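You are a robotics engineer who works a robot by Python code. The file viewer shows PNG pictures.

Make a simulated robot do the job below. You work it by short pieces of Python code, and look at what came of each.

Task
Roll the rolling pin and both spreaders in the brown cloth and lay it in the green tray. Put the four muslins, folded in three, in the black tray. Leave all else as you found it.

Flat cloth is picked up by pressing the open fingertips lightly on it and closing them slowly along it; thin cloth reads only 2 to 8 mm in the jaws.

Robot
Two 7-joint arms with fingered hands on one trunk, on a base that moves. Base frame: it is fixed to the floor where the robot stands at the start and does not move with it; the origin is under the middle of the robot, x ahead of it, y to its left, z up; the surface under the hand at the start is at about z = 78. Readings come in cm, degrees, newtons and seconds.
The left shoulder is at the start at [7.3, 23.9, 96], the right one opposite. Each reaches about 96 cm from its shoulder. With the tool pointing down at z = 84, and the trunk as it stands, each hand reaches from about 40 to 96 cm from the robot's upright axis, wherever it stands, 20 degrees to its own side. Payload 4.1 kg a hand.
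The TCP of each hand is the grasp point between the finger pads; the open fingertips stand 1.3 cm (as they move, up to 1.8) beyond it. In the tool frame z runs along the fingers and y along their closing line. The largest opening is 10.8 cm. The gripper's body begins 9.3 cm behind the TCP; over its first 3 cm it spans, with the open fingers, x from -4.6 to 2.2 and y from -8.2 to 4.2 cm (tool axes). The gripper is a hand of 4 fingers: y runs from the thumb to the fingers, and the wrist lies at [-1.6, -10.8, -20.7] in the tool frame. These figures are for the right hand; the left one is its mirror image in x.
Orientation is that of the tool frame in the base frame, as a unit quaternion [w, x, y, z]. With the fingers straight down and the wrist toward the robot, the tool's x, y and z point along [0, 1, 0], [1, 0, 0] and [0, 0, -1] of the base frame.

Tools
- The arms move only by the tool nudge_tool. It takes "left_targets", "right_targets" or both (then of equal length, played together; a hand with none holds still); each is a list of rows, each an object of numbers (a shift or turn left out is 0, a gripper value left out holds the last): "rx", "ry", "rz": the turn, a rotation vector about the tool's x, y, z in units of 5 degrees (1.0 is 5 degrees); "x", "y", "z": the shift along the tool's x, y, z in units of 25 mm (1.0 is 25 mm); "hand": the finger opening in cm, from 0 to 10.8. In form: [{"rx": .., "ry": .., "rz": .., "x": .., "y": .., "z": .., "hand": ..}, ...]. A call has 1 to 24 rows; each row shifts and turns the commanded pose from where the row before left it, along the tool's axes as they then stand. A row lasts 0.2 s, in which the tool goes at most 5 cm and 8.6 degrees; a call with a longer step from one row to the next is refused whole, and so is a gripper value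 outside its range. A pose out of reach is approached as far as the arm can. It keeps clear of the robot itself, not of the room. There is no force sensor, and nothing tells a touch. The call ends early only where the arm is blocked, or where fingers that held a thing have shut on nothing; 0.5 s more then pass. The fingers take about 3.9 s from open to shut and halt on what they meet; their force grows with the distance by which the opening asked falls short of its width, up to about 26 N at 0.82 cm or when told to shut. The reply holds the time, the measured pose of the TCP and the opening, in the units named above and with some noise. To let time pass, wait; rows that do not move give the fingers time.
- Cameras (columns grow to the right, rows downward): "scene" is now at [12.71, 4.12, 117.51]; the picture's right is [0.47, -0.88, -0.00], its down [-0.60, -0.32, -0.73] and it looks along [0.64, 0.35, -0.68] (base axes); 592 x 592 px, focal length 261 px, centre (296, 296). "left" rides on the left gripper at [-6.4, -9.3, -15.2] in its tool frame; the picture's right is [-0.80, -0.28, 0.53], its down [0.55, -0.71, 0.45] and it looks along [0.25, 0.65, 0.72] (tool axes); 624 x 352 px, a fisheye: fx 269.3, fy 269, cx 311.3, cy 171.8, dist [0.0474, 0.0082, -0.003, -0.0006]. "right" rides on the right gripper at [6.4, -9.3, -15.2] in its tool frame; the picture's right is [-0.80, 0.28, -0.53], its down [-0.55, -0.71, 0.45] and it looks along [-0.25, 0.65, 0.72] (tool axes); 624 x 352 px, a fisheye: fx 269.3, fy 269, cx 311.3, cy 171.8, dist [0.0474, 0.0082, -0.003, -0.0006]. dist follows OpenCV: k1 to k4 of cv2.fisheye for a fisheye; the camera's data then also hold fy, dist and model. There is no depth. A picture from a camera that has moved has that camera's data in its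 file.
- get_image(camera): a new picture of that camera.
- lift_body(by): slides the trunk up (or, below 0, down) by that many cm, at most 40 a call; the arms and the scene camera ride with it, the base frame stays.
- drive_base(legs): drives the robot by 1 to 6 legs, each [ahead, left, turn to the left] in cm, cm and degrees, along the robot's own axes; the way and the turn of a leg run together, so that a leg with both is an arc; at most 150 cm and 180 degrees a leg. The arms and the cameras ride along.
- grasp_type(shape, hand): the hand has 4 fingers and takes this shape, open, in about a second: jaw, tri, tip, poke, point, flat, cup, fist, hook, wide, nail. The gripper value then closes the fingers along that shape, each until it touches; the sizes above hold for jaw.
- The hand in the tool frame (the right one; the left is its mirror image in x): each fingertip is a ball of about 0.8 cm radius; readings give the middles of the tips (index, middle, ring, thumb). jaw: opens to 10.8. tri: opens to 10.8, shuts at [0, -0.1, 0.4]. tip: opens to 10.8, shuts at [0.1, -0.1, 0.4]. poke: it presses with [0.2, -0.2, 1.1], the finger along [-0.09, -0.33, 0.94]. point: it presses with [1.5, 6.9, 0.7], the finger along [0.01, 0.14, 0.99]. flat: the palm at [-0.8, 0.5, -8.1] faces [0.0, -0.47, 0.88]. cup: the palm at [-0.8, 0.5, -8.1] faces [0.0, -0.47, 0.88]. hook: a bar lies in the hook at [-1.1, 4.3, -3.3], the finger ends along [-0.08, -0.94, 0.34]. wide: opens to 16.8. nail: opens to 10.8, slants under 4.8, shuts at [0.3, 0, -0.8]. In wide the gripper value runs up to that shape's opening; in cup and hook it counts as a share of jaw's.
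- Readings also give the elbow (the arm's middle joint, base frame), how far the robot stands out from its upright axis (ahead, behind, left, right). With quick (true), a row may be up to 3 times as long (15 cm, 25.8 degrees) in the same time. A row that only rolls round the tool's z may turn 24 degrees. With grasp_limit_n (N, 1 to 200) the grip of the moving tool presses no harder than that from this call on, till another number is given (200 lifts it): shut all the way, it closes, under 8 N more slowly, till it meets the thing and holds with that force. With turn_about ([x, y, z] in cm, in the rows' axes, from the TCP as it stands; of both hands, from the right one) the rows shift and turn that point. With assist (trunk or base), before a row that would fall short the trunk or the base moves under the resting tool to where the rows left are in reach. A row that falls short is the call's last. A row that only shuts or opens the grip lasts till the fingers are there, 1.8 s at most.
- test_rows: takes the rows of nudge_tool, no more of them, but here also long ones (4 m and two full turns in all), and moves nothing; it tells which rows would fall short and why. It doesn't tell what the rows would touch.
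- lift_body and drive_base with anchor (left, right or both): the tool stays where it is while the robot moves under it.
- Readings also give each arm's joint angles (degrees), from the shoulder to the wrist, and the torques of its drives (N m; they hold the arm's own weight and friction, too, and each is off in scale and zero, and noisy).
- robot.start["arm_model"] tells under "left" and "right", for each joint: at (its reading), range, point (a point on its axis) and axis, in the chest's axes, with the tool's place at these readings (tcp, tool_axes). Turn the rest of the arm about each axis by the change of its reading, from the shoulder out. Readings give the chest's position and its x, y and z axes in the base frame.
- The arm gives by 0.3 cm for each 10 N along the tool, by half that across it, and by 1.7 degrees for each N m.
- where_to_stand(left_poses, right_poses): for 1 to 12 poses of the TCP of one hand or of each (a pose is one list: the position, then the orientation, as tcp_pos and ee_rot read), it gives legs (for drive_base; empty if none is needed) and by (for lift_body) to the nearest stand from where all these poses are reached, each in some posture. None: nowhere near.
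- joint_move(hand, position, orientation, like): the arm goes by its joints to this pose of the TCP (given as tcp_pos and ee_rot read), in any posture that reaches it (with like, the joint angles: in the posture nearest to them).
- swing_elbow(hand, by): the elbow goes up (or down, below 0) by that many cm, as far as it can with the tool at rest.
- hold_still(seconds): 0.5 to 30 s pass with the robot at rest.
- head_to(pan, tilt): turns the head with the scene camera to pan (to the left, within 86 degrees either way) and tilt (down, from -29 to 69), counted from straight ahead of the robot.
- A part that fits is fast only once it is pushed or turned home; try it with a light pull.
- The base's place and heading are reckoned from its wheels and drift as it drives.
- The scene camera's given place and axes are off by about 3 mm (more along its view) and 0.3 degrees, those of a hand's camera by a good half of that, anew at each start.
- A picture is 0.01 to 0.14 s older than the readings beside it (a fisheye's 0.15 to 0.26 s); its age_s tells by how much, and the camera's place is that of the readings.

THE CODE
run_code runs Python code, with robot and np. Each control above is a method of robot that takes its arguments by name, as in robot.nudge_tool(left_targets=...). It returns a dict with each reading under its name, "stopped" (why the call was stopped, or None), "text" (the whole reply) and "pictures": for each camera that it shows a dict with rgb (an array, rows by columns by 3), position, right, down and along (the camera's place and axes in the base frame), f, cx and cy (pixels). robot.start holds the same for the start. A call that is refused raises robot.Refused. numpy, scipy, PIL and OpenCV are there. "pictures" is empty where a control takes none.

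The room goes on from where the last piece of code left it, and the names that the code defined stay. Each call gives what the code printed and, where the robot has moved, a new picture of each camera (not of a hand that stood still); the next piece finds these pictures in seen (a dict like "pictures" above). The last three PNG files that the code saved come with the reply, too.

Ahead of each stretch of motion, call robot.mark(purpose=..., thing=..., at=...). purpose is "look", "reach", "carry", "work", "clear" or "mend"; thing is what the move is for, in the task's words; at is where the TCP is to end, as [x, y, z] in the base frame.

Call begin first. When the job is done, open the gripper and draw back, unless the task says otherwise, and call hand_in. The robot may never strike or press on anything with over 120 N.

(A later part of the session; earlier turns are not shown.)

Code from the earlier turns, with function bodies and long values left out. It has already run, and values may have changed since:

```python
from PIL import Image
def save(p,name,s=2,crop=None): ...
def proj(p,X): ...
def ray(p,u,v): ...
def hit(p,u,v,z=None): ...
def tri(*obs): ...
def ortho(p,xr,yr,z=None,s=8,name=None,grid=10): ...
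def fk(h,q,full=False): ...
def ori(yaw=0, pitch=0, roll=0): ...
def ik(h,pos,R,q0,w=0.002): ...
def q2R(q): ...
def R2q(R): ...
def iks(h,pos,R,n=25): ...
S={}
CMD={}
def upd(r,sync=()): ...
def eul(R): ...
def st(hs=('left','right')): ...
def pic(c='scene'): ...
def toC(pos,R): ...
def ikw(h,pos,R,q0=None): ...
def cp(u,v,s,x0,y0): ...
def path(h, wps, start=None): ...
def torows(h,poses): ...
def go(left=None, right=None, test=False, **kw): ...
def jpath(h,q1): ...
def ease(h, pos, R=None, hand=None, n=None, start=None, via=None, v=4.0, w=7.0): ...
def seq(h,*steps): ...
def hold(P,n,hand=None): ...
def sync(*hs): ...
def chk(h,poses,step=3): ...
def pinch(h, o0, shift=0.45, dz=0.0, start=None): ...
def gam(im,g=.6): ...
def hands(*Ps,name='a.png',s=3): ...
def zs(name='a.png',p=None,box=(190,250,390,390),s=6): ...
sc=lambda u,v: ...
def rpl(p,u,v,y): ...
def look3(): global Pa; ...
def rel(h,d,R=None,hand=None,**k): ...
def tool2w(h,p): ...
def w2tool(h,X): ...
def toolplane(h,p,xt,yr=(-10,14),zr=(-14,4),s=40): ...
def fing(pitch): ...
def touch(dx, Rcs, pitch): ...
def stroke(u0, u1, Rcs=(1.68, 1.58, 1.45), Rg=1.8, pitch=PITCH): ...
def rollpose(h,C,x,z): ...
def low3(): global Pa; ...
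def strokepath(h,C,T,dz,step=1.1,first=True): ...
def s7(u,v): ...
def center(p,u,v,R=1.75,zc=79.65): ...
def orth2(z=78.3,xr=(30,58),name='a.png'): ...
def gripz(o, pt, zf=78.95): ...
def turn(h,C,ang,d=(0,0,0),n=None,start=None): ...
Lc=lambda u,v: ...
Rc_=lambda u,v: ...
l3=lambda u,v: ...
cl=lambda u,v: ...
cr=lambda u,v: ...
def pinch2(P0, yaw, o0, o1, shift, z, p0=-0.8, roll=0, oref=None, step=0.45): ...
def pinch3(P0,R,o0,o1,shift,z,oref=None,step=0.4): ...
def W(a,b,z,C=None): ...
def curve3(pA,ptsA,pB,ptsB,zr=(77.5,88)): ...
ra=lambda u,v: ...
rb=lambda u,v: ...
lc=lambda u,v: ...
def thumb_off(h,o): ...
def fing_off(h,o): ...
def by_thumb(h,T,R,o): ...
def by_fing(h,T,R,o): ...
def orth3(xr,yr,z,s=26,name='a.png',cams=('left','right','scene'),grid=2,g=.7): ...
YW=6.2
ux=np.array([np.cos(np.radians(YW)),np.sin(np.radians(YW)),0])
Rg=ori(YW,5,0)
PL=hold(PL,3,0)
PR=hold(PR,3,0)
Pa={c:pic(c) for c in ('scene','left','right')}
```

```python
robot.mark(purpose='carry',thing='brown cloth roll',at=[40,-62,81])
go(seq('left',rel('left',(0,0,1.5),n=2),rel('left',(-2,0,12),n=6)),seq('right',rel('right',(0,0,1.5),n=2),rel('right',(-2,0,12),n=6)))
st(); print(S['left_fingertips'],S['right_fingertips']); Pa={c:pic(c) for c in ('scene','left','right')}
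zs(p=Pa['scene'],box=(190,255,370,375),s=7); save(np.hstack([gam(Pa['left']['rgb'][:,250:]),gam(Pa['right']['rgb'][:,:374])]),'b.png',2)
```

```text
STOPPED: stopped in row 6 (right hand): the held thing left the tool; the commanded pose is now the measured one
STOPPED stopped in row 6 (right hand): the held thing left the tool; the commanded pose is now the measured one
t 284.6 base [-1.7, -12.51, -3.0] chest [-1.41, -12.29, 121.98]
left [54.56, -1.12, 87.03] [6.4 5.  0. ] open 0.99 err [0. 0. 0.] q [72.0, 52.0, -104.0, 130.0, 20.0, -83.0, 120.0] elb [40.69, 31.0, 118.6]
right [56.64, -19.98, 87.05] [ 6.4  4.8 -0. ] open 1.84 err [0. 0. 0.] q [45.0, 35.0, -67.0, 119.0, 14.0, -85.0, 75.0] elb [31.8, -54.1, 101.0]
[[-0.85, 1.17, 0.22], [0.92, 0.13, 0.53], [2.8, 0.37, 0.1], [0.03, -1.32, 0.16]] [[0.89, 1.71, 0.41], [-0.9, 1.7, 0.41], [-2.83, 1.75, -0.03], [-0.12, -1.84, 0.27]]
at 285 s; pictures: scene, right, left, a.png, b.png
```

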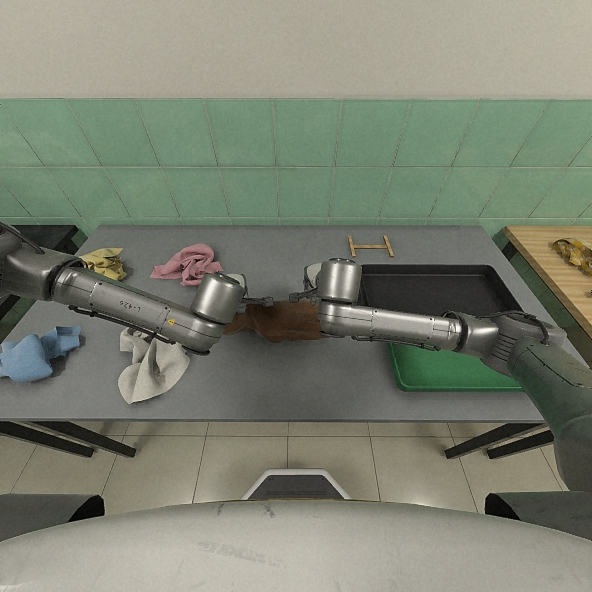

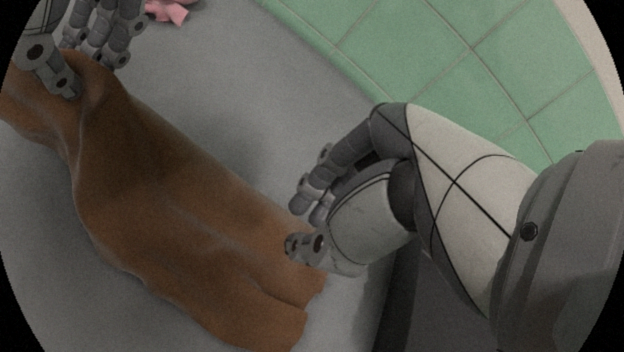

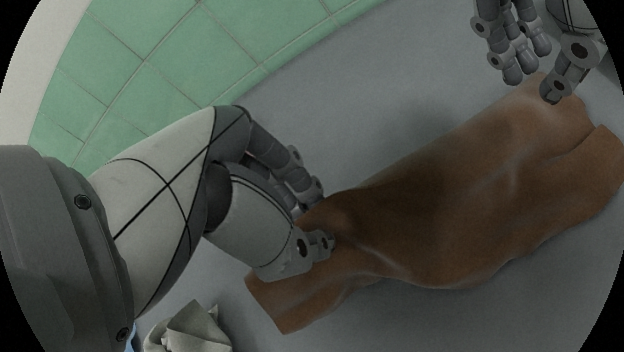

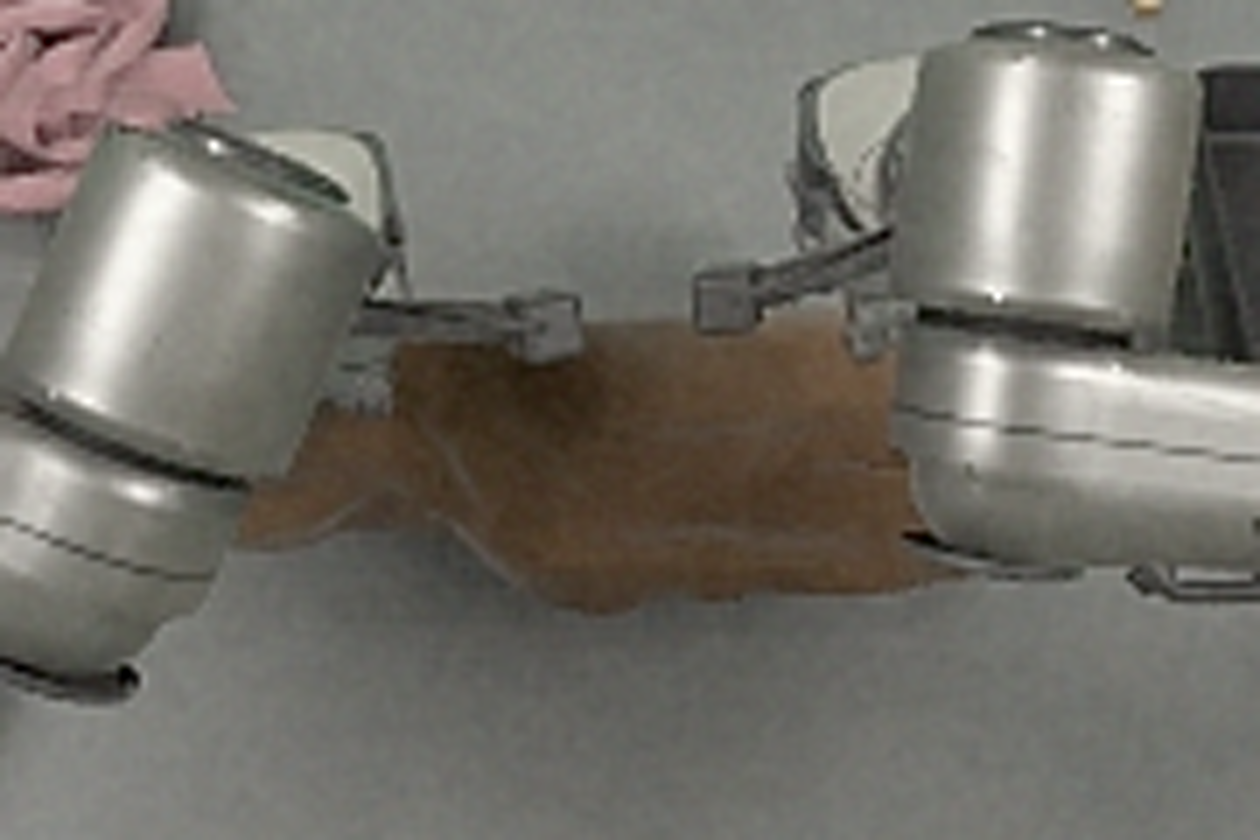

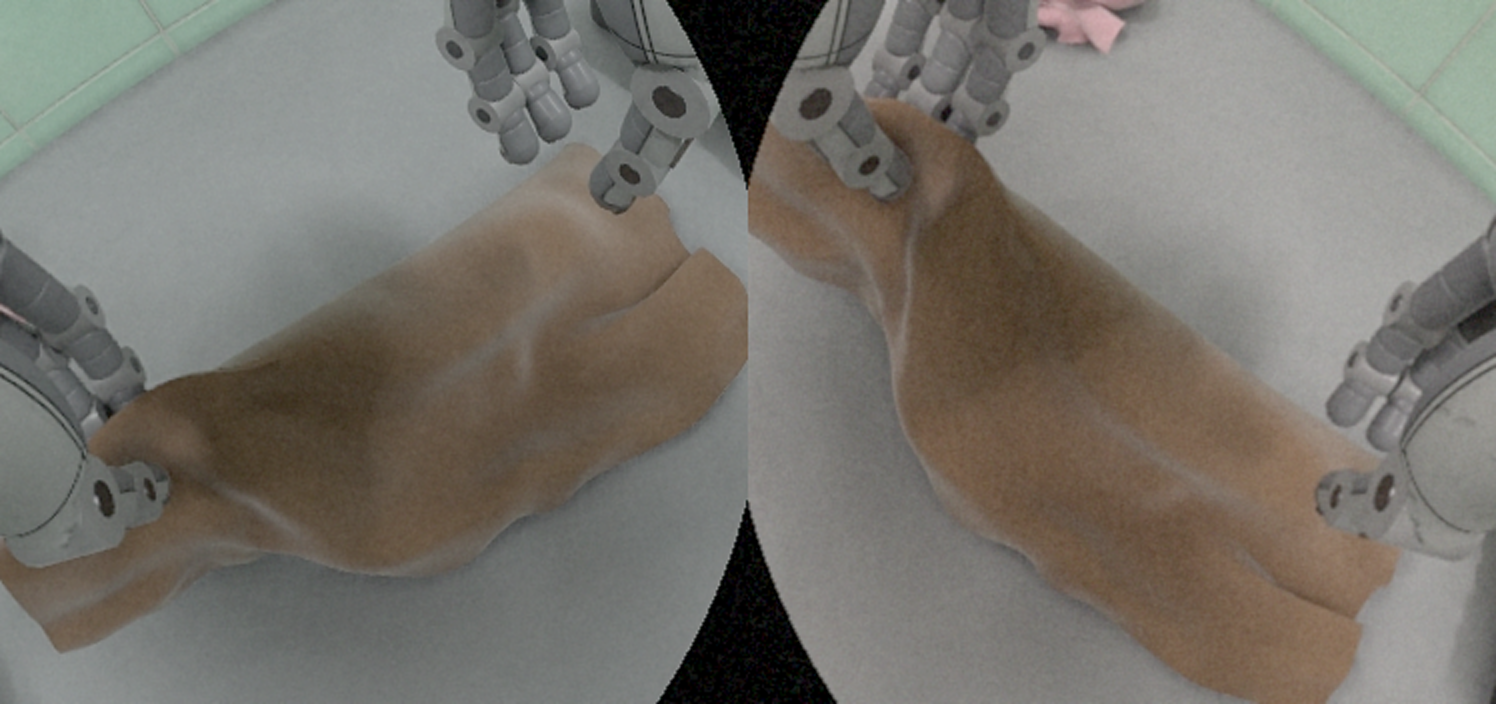

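```python
robot.mark(purpose='mend',thing='brown cloth roll',at=[55,-1,82])
PL=seq('left',dict(pos=(54.3,-1.1,82.2),n=5),dict(pos=(54.3,-1.1,82.2),hand=3.5,n=3),dict(pos=(55.3,-1.6,85),hand=6.5,n=4))
PR=seq('right',dict(pos=(57.3,-19.8,85),hand=6.5,n=10))
go(PL,PR); st(); Pa={c:pic(c) for c in ('scene','left','right')}
orth3((44,66),(-32,10),80.0,s=24); save(np.hstack([gam(Pa['left']['rgb'][:,250:]),gam(Pa['right']['rgb'][:,:374])]),'b.png',2)
```

```text
t 288.0 base [-1.7, -12.51, -3.0] chest [-1.38, -12.29, 122.03]
left [55.33, -1.57, 84.96] [6.4 4.9 0.1] open 6.31 err [ 0.03  0.03 -0.04] q [70.0, 50.0, -104.0, 126.0, 18.0, -82.0, 120.0] elb [40.8, 30.3, 117.0]
right [57.38, -19.8, 85.02] [6.5 4.7 0.1] open 6.48 err [0.08 0.   0.02] q [44.0, 34.0, -68.0, 116.0, 13.0, -82.0, 74.0] elb [31.4, -53.7, 100.3]
at 288 s; pictures: scene, right, left, a.png, b.png
```

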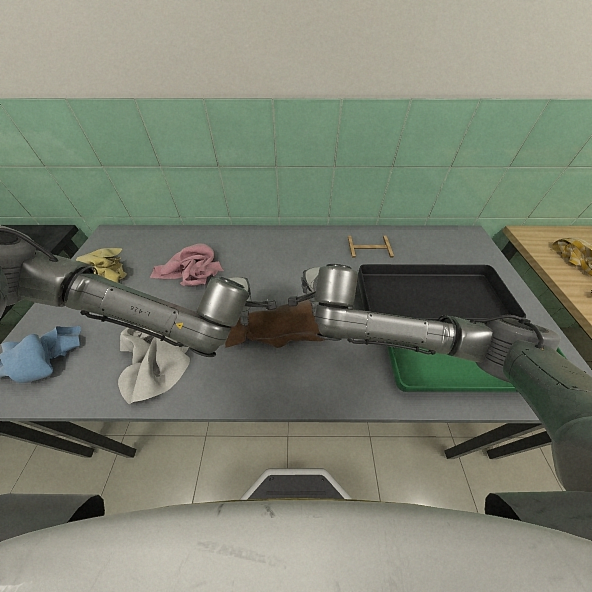

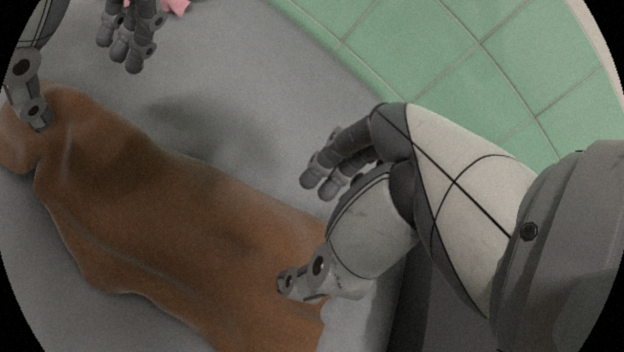

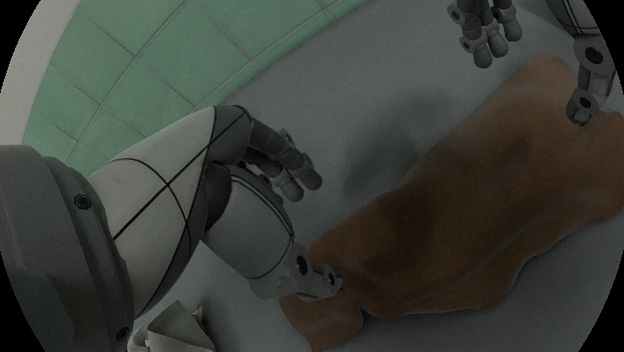

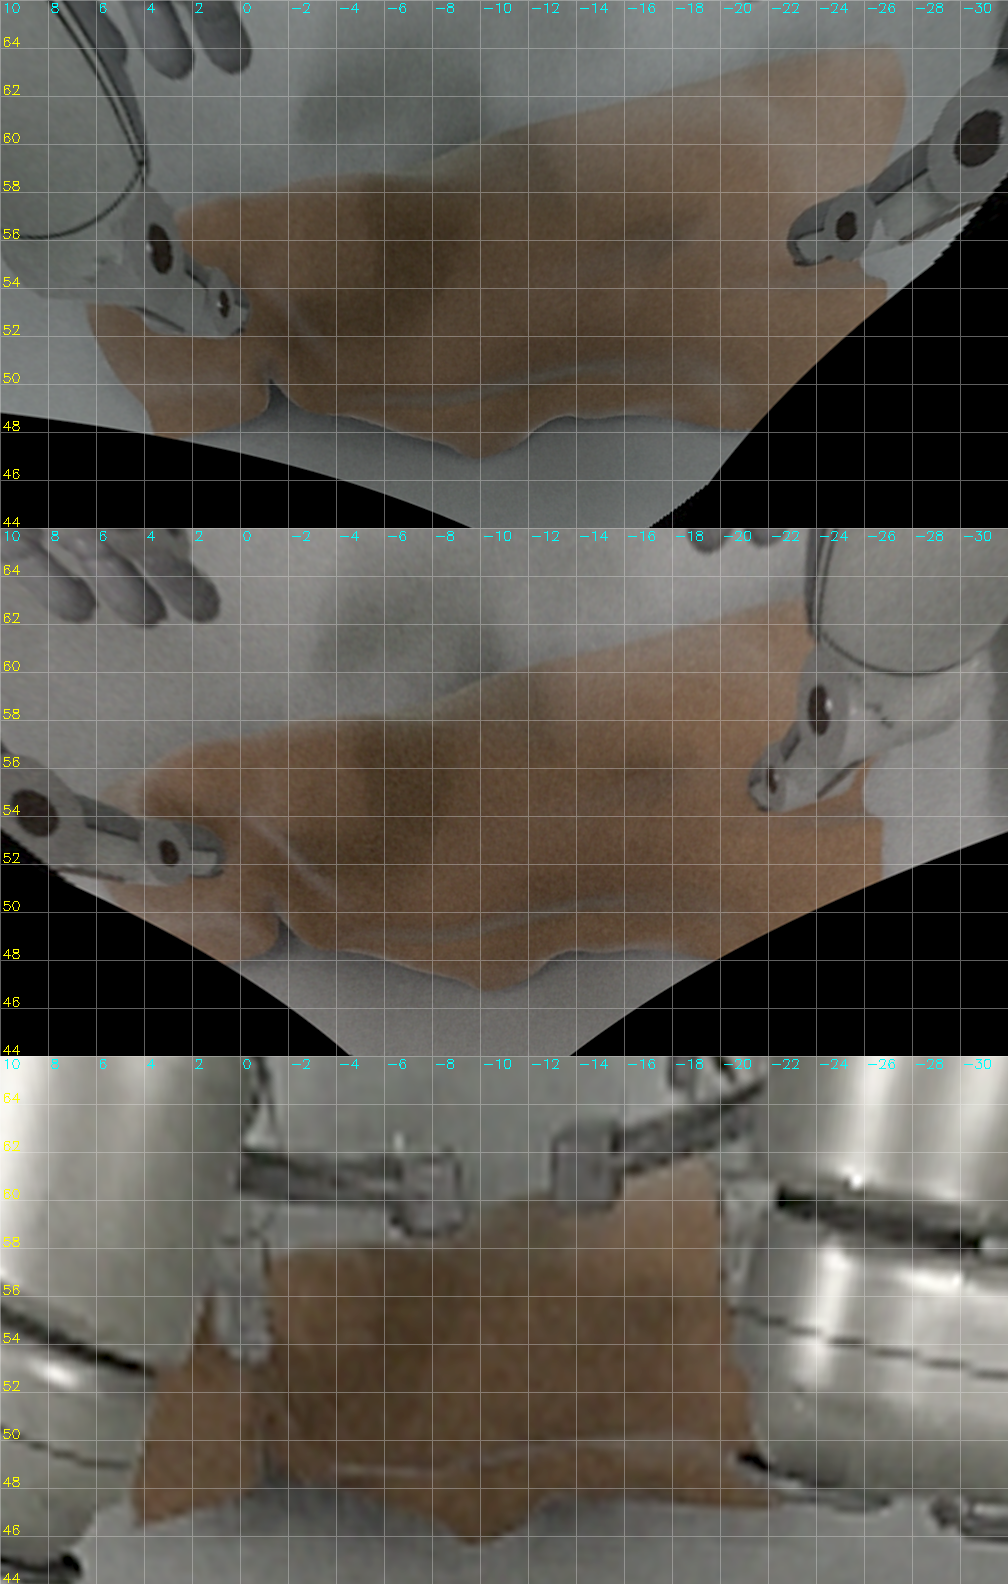

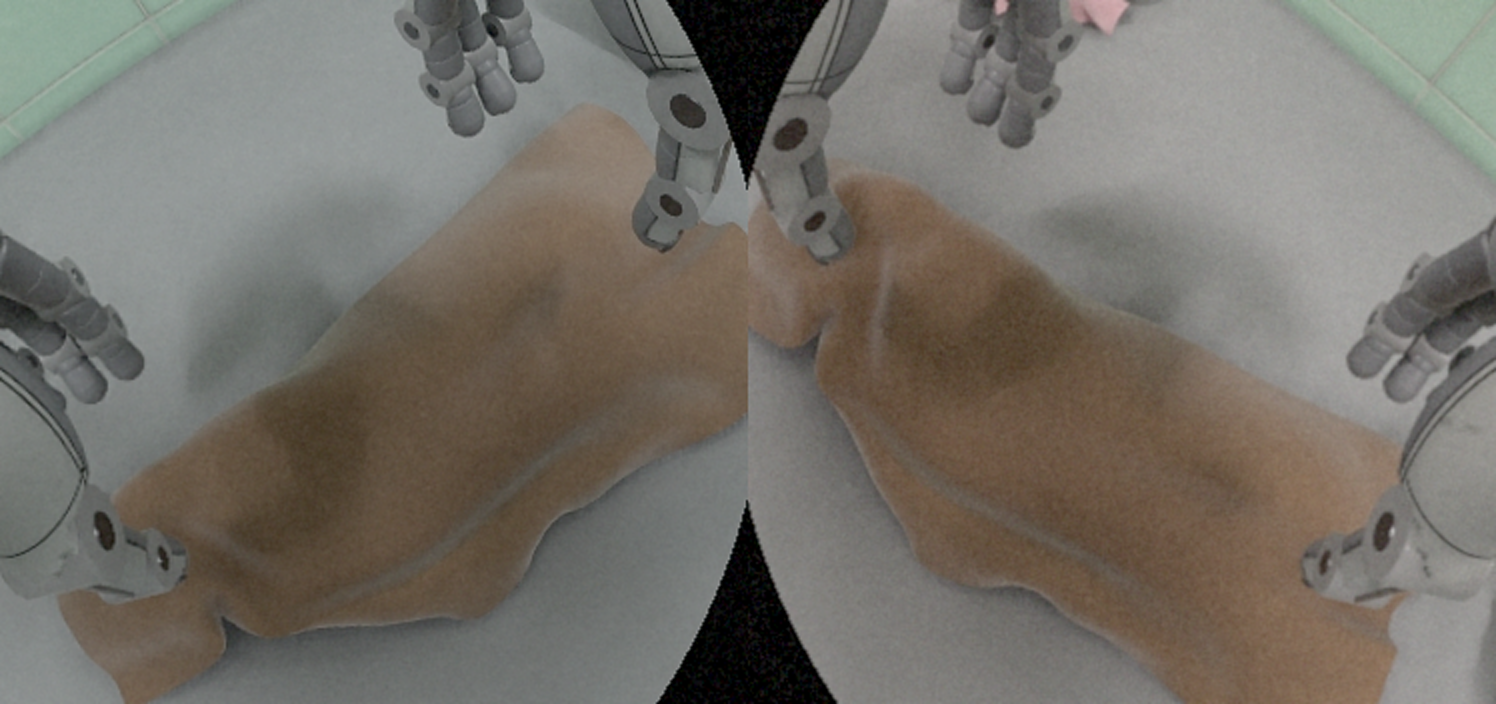

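```python
YW=10.5; ux=np.array([np.cos(np.radians(YW)),np.sin(np.radians(YW)),0]); uy=np.array([-ux[1],ux[0],0]); C0=np.array([57.1,-11.6,0])
Rg=ori(YW,1.5,0)
robot.mark(purpose='mend',thing='brown cloth roll',at=[57,-11.6,79.5])
PL=seq('left',dict(pos=W(0,8.8,84),R=Rg,hand=8,n=3),dict(pos=W(0,8.8,79.55),n=4)); PR=seq('right',dict(pos=W(0,-8.8,84),R=Rg,hand=8,n=3),dict(pos=W(0,-8.8,79.5),n=4))
go(PL,PR,grasp_limit_n=12); st(); Pa={c:pic(c) for c in ('scene','left','right')}
orth3((44,66),(-32,10),79.5,s=24,cams=('left','right')); save(np.hstack([gam(Pa['left']['rgb'][:,250:]),gam(Pa['right']['rgb'][:,:374])]),'b.png',2)
```

```text
t 289.9 base [-1.7, -12.51, -3.0] chest [-1.37, -12.31, 121.98]
left [55.5, -2.98, 79.49] [10.4  1.6  0. ] open 7.81 err [ 0.   -0.03 -0.06] q [66.0, 45.0, -104.0, 119.0, 20.0, -81.0, 123.0] elb [41.3, 27.8, 113.4]
right [58.75, -20.25, 79.49] [10.5  1.4 -0. ] open 8.23 err [ 0.05  0.   -0.01] q [43.0, 34.0, -69.0, 107.0, 16.0, -72.0, 70.0] elb [30.9, -53.5, 99.5]
at 290 s; pictures: scene, right, left, a.png, b.png
```

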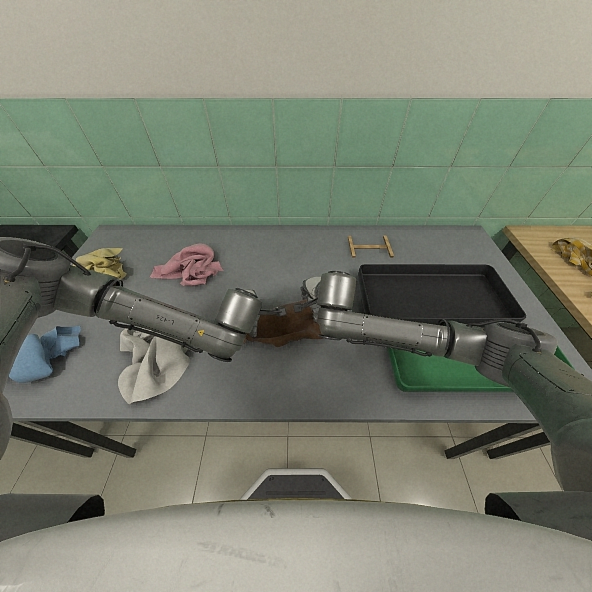

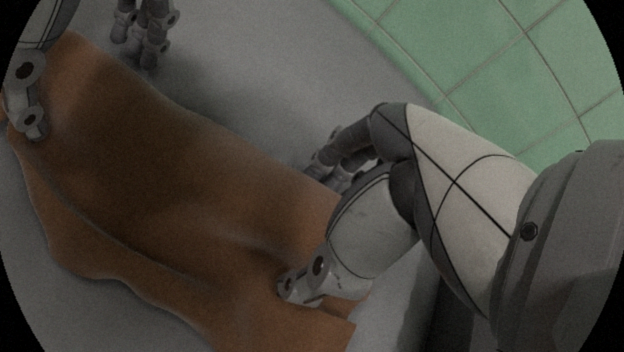

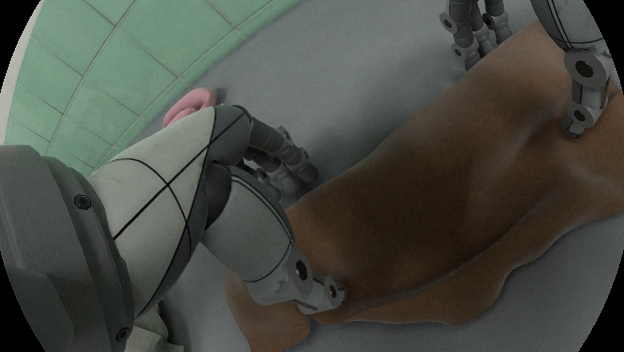

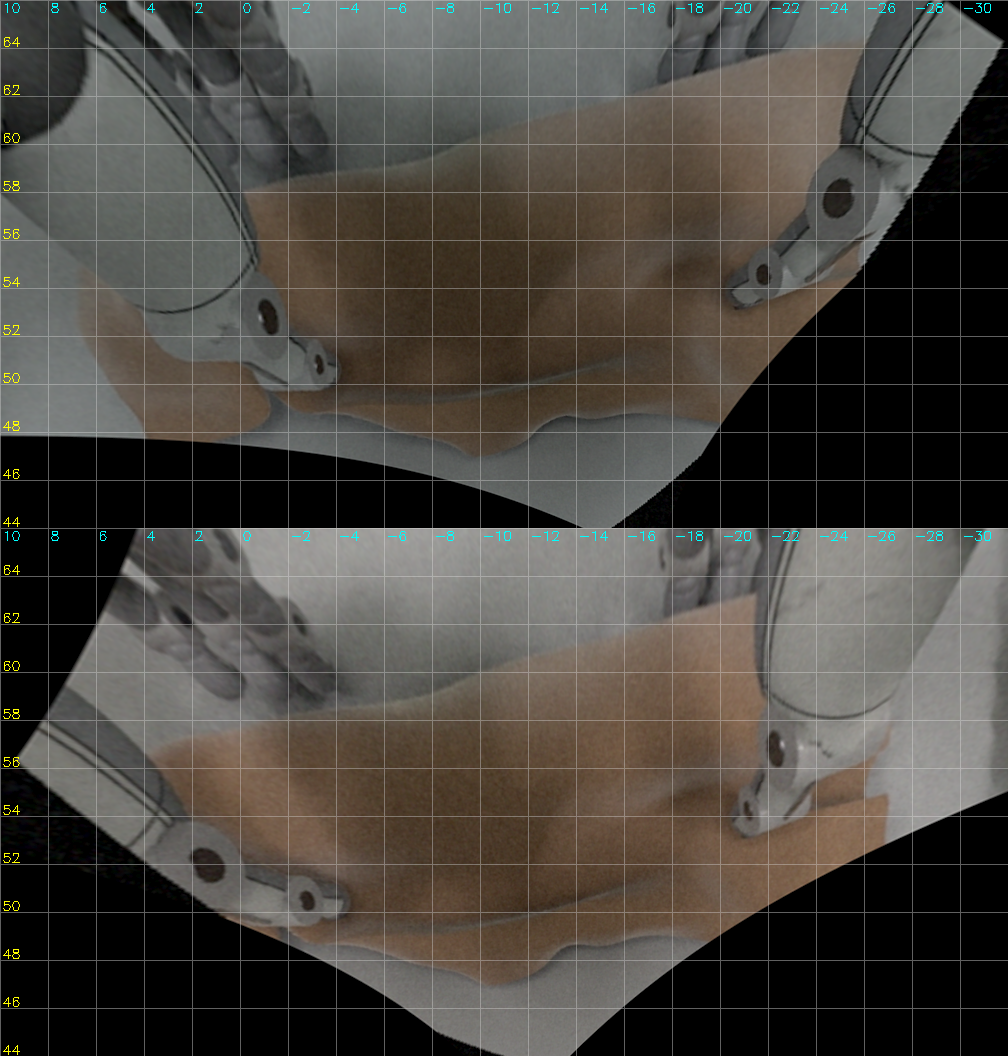

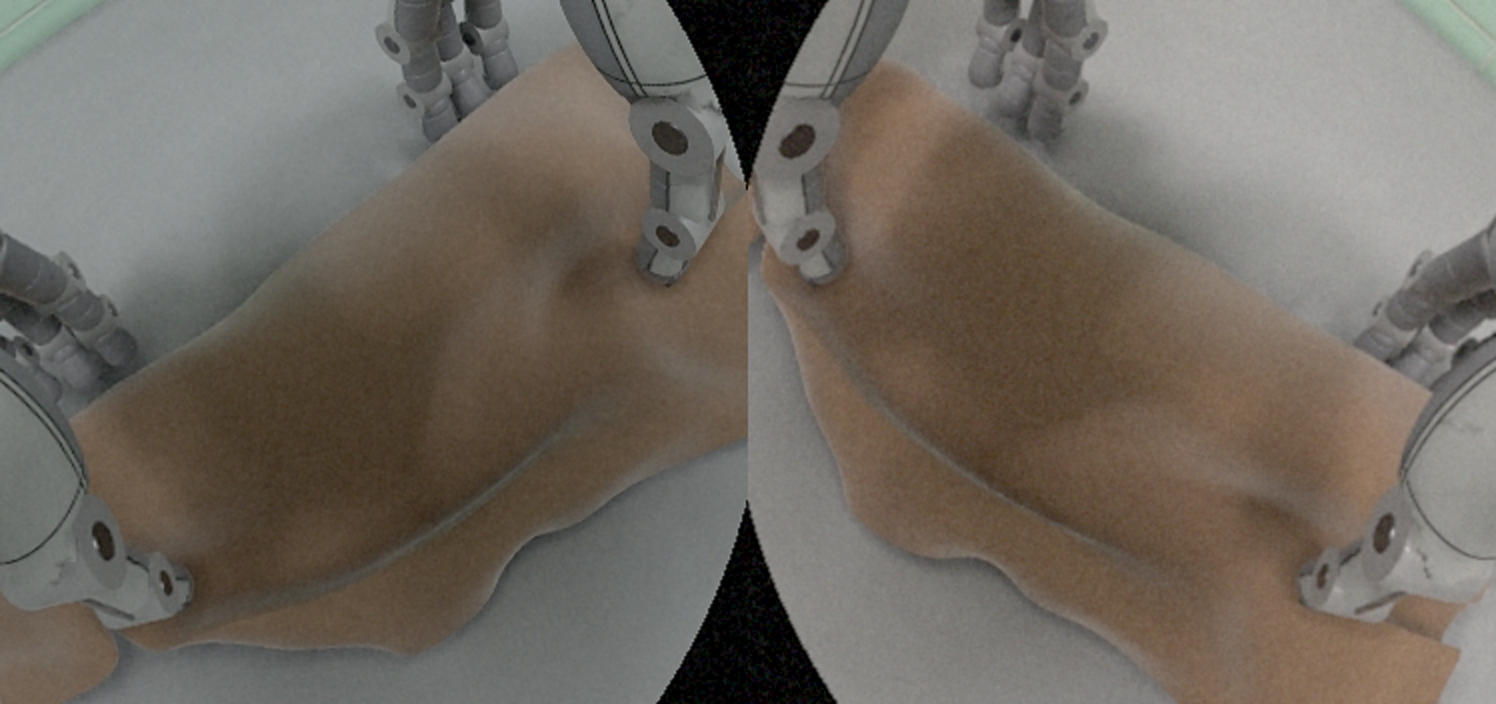

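```python
st()
look3()
```

```text
t 289.9 base [-1.7, -12.51, -3.0] chest [-1.37, -12.31, 121.98]
left [55.5, -2.98, 79.49] [10.4  1.6  0. ] open 7.81 err [ 0.   -0.03 -0.06] q [66.0, 45.0, -104.0, 119.0, 20.0, -81.0, 123.0] elb [41.3, 27.8, 113.4]
right [58.75, -20.25, 79.49] [10.5  1.4 -0. ] open 8.23 err [ 0.05  0.   -0.01] q [43.0, 34.0, -69.0, 107.0, 16.0, -72.0, 70.0] elb [30.9, -53.5, 99.5]
at 291 s; pictures: a.png, b.png, c.png
```

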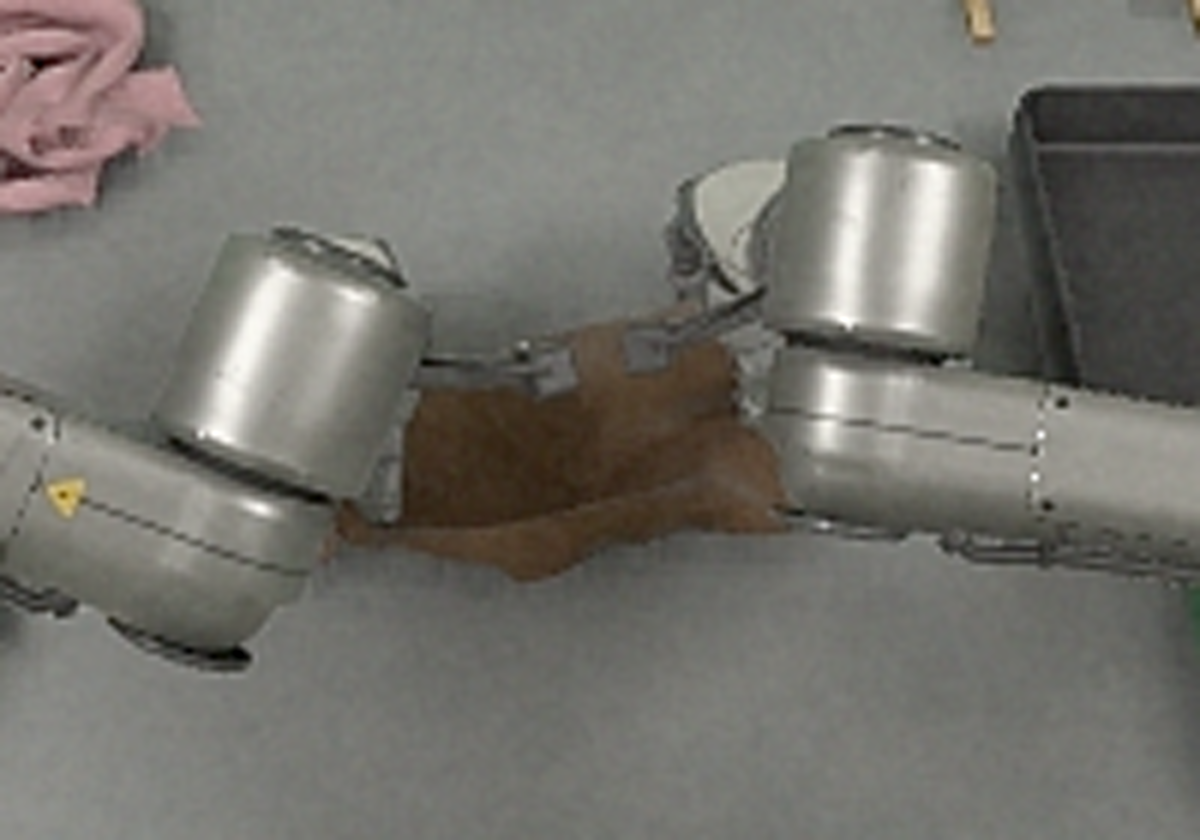

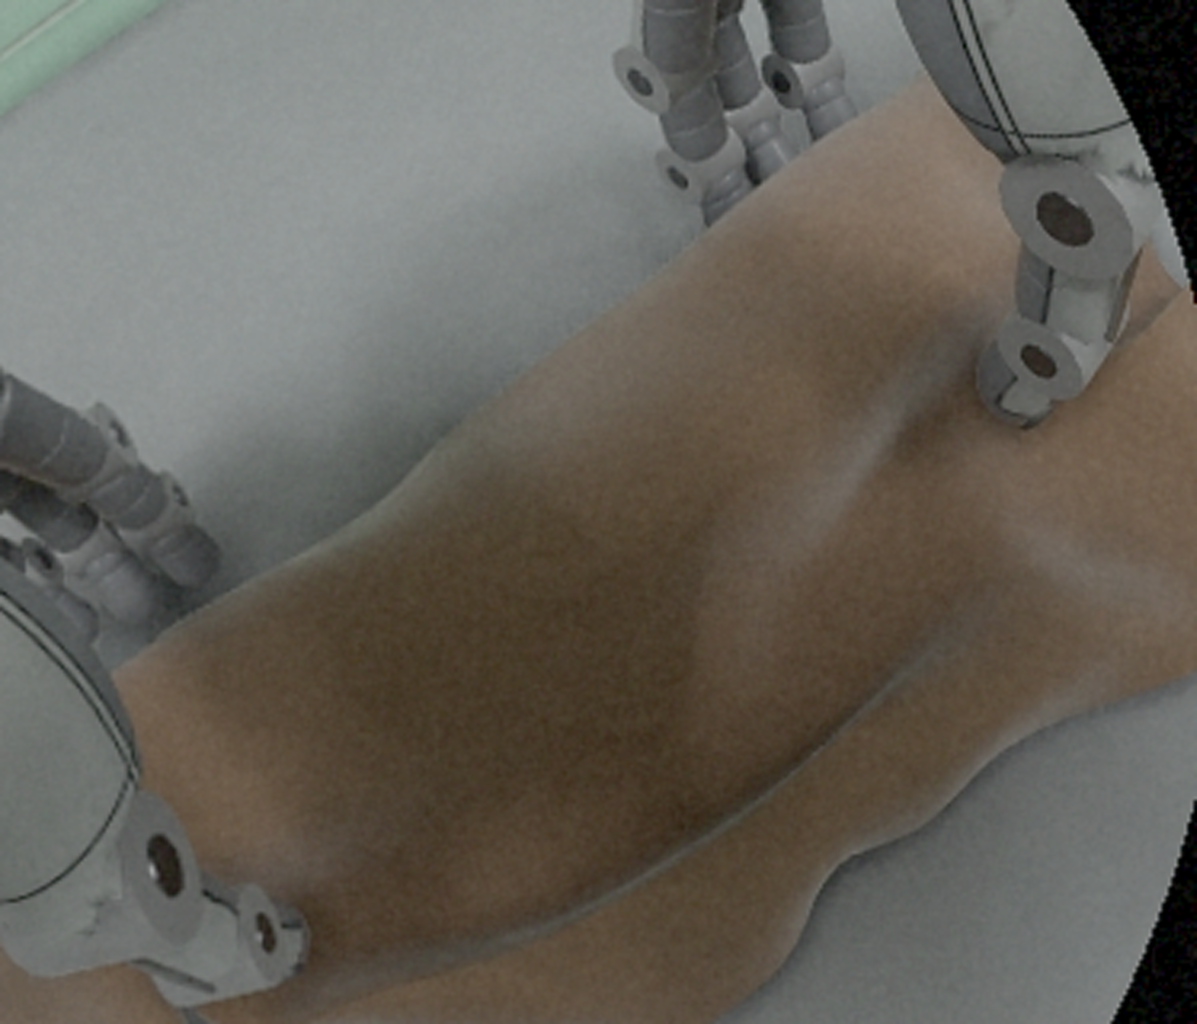

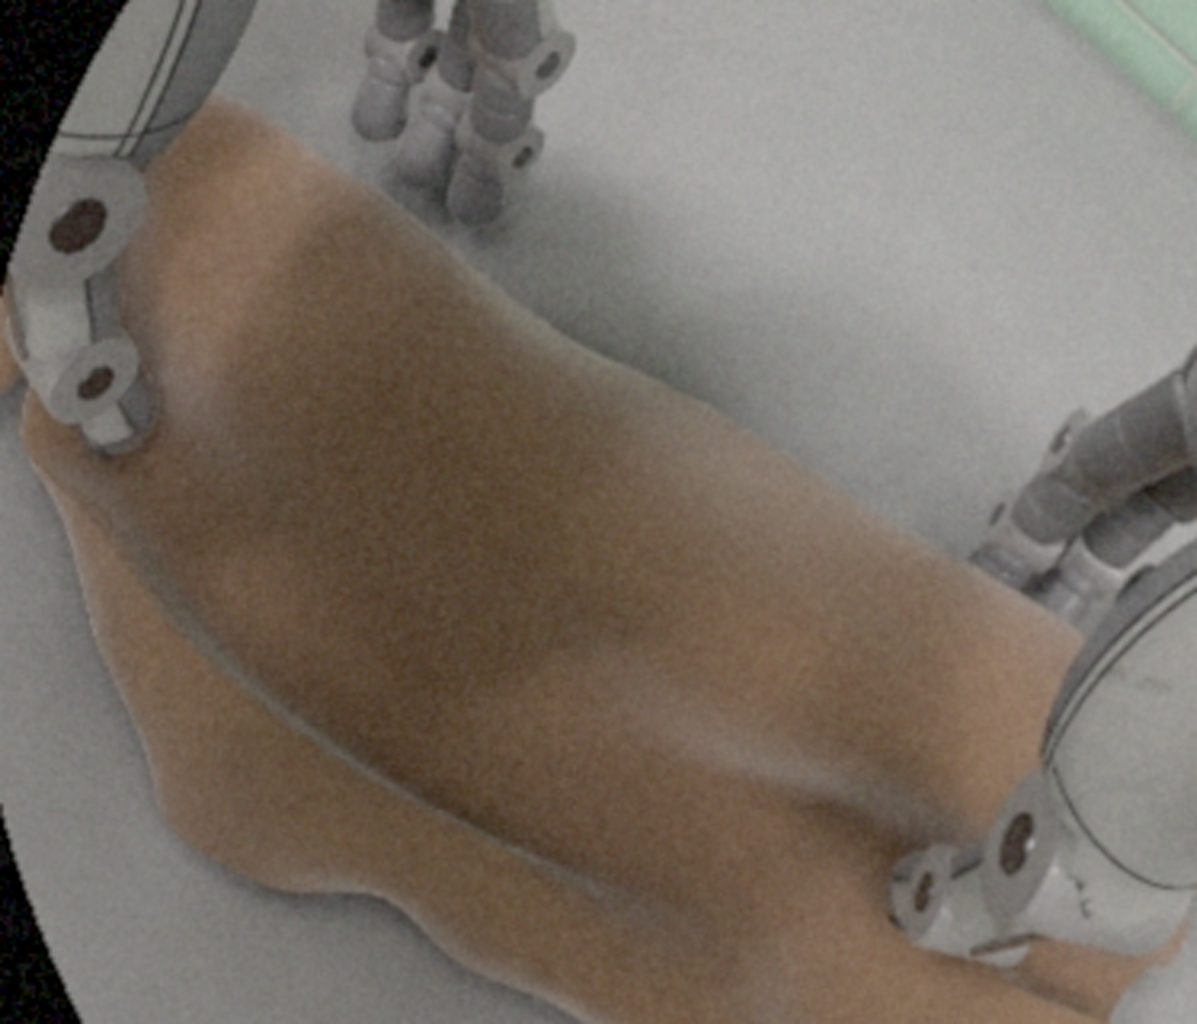

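```python
robot.mark(purpose='reach',thing='brown cloth roll',at=[57.1,-11.6,79.4])
L=[];Rr=[]
ops=[7.3,6.6,5.9,5.2,4.6,4.0,3.4,2.8,2.2,1.6,0,0,0]
pl,_=CMD['left'];pr,_=CMD['right']
for i,o in enumerate(ops):
    dz=-0.1*min(1,(i+1)/3)
    L.append((pl+[0,0,dz],Rg,o)); Rr.append((pr+[0,0,dz],Rg,o))
r=go(L,Rr,grasp_limit_n=12)
st(); look3()
```

```text
t 295.7 base [-1.7, -12.51, -3.0] chest [-1.37, -12.3, 121.98]
left [55.49, -2.9, 79.46] [10.5  1.7 -0.1] open 4.01 err [-0.01  0.05  0.01] q [66.0, 45.0, -104.0, 119.0, 20.0, -81.0, 123.0] elb [41.3, 27.8, 113.4]
right [58.75, -20.23, 79.42] [10.5  1.3 -0.1] open 4.2 err [0.05 0.02 0.02] q [43.0, 34.0, -69.0, 107.0, 16.0, -72.0, 70.0] elb [31.0, -53.5, 99.5]
at 296 s; pictures: scene, right, left, a.png, b.png, c.png
```

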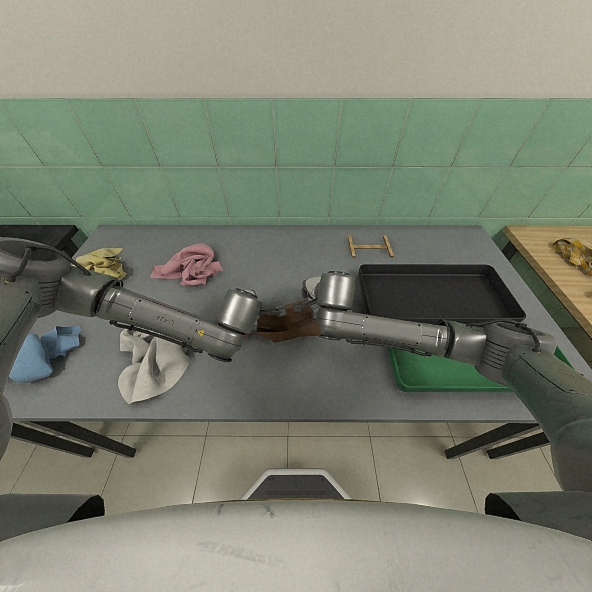

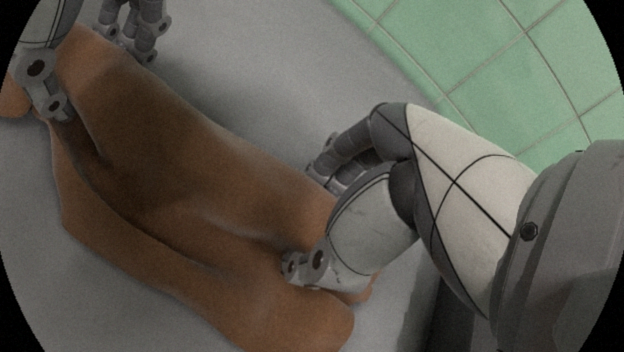

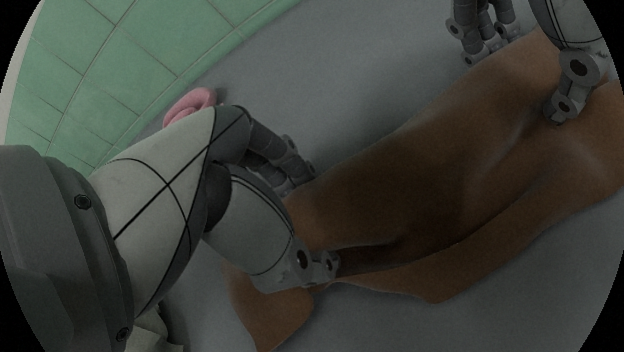

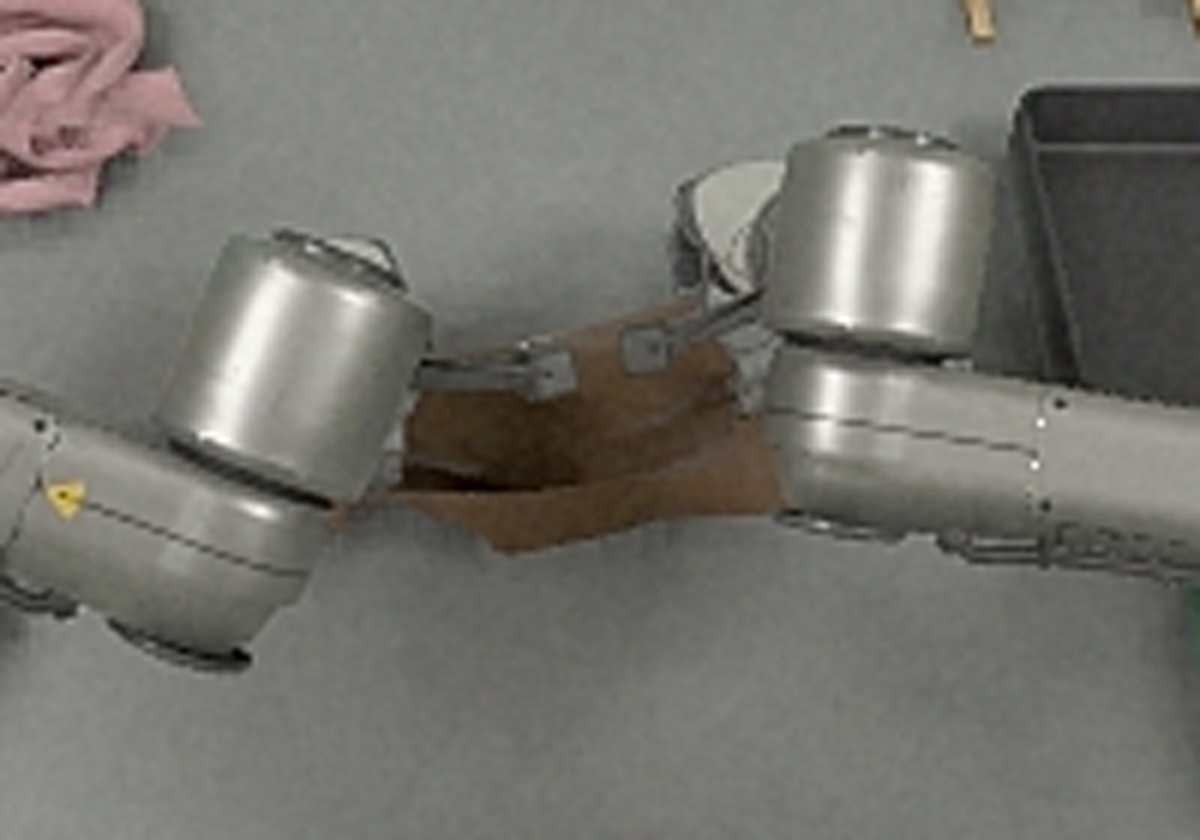

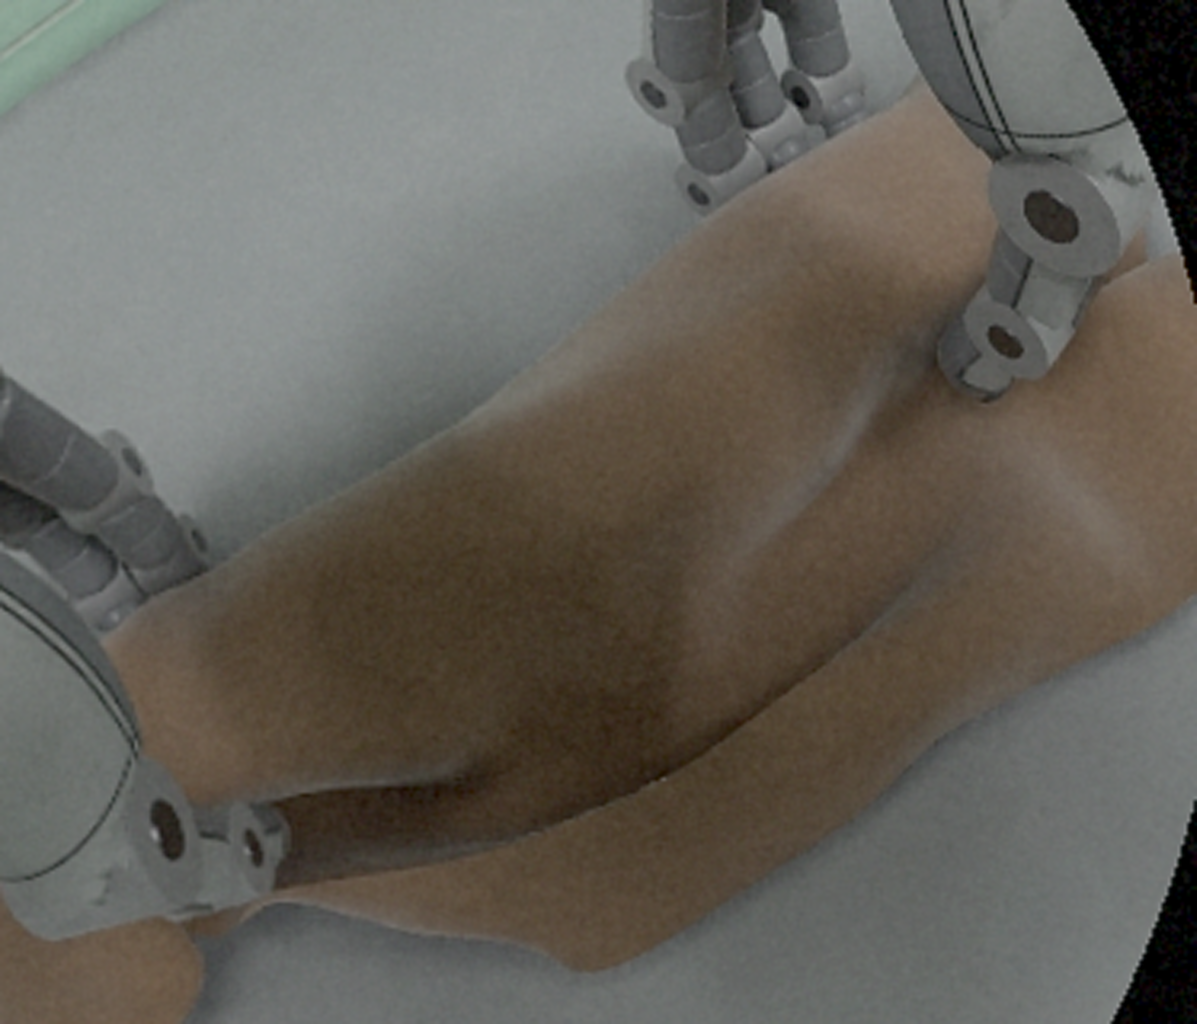

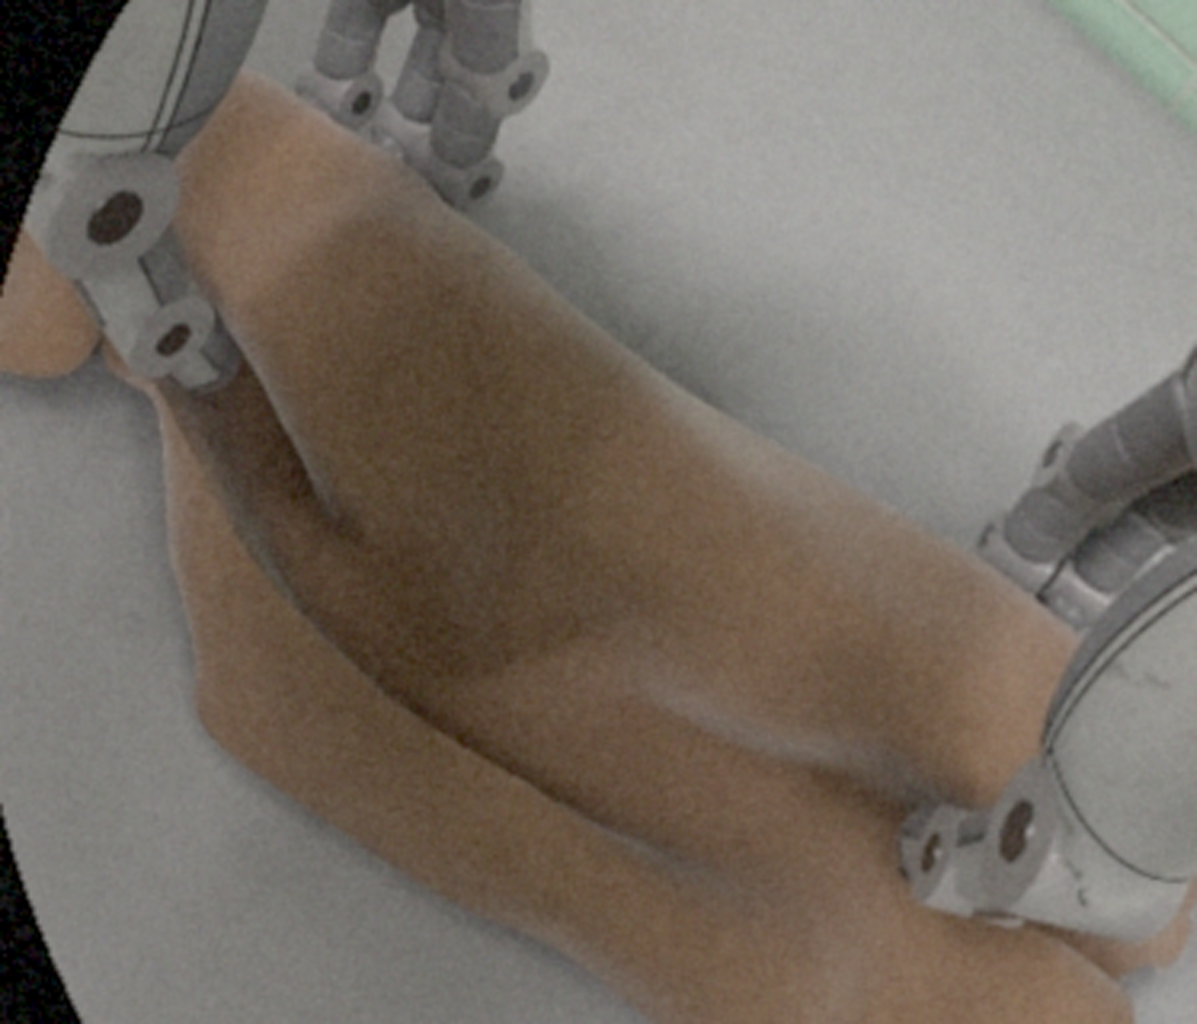

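```python
robot.mark(purpose='carry',thing='brown cloth roll',at=[57.1,-11.6,81.6])
pl,_=CMD['left'];pr,_=CMD['right']
dzs=[0.0,0.1,0.25,0.45,0.7,1.0,1.4,1.8,2.2]
r=go([(pl+[0,0,d],Rg,0) for d in dzs],[(pr+[0,0,d],Rg,0) for d in dzs],grasp_limit_n=18)
st(); look3()
```

```text
t 298.0 base [-1.7, -12.51, -3.0] chest [-1.35, -12.3, 122.0]
left [55.52, -2.93, 81.65] [10.5  1.6 -0.1] open 1.63 err [0.02 0.02 0.  ] q [68.0, 46.0, -103.0, 121.0, 22.0, -82.0, 123.0] elb [41.6, 28.1, 114.9]
right [58.77, -20.24, 81.59] [10.6  1.3  0. ] open 1.81 err [ 0.07  0.01 -0.01] q [44.0, 34.0, -68.0, 110.0, 17.0, -75.0, 70.0] elb [31.5, -53.8, 100.3]
at 298 s; pictures: scene, right, left, a.png, b.png, c.png
```

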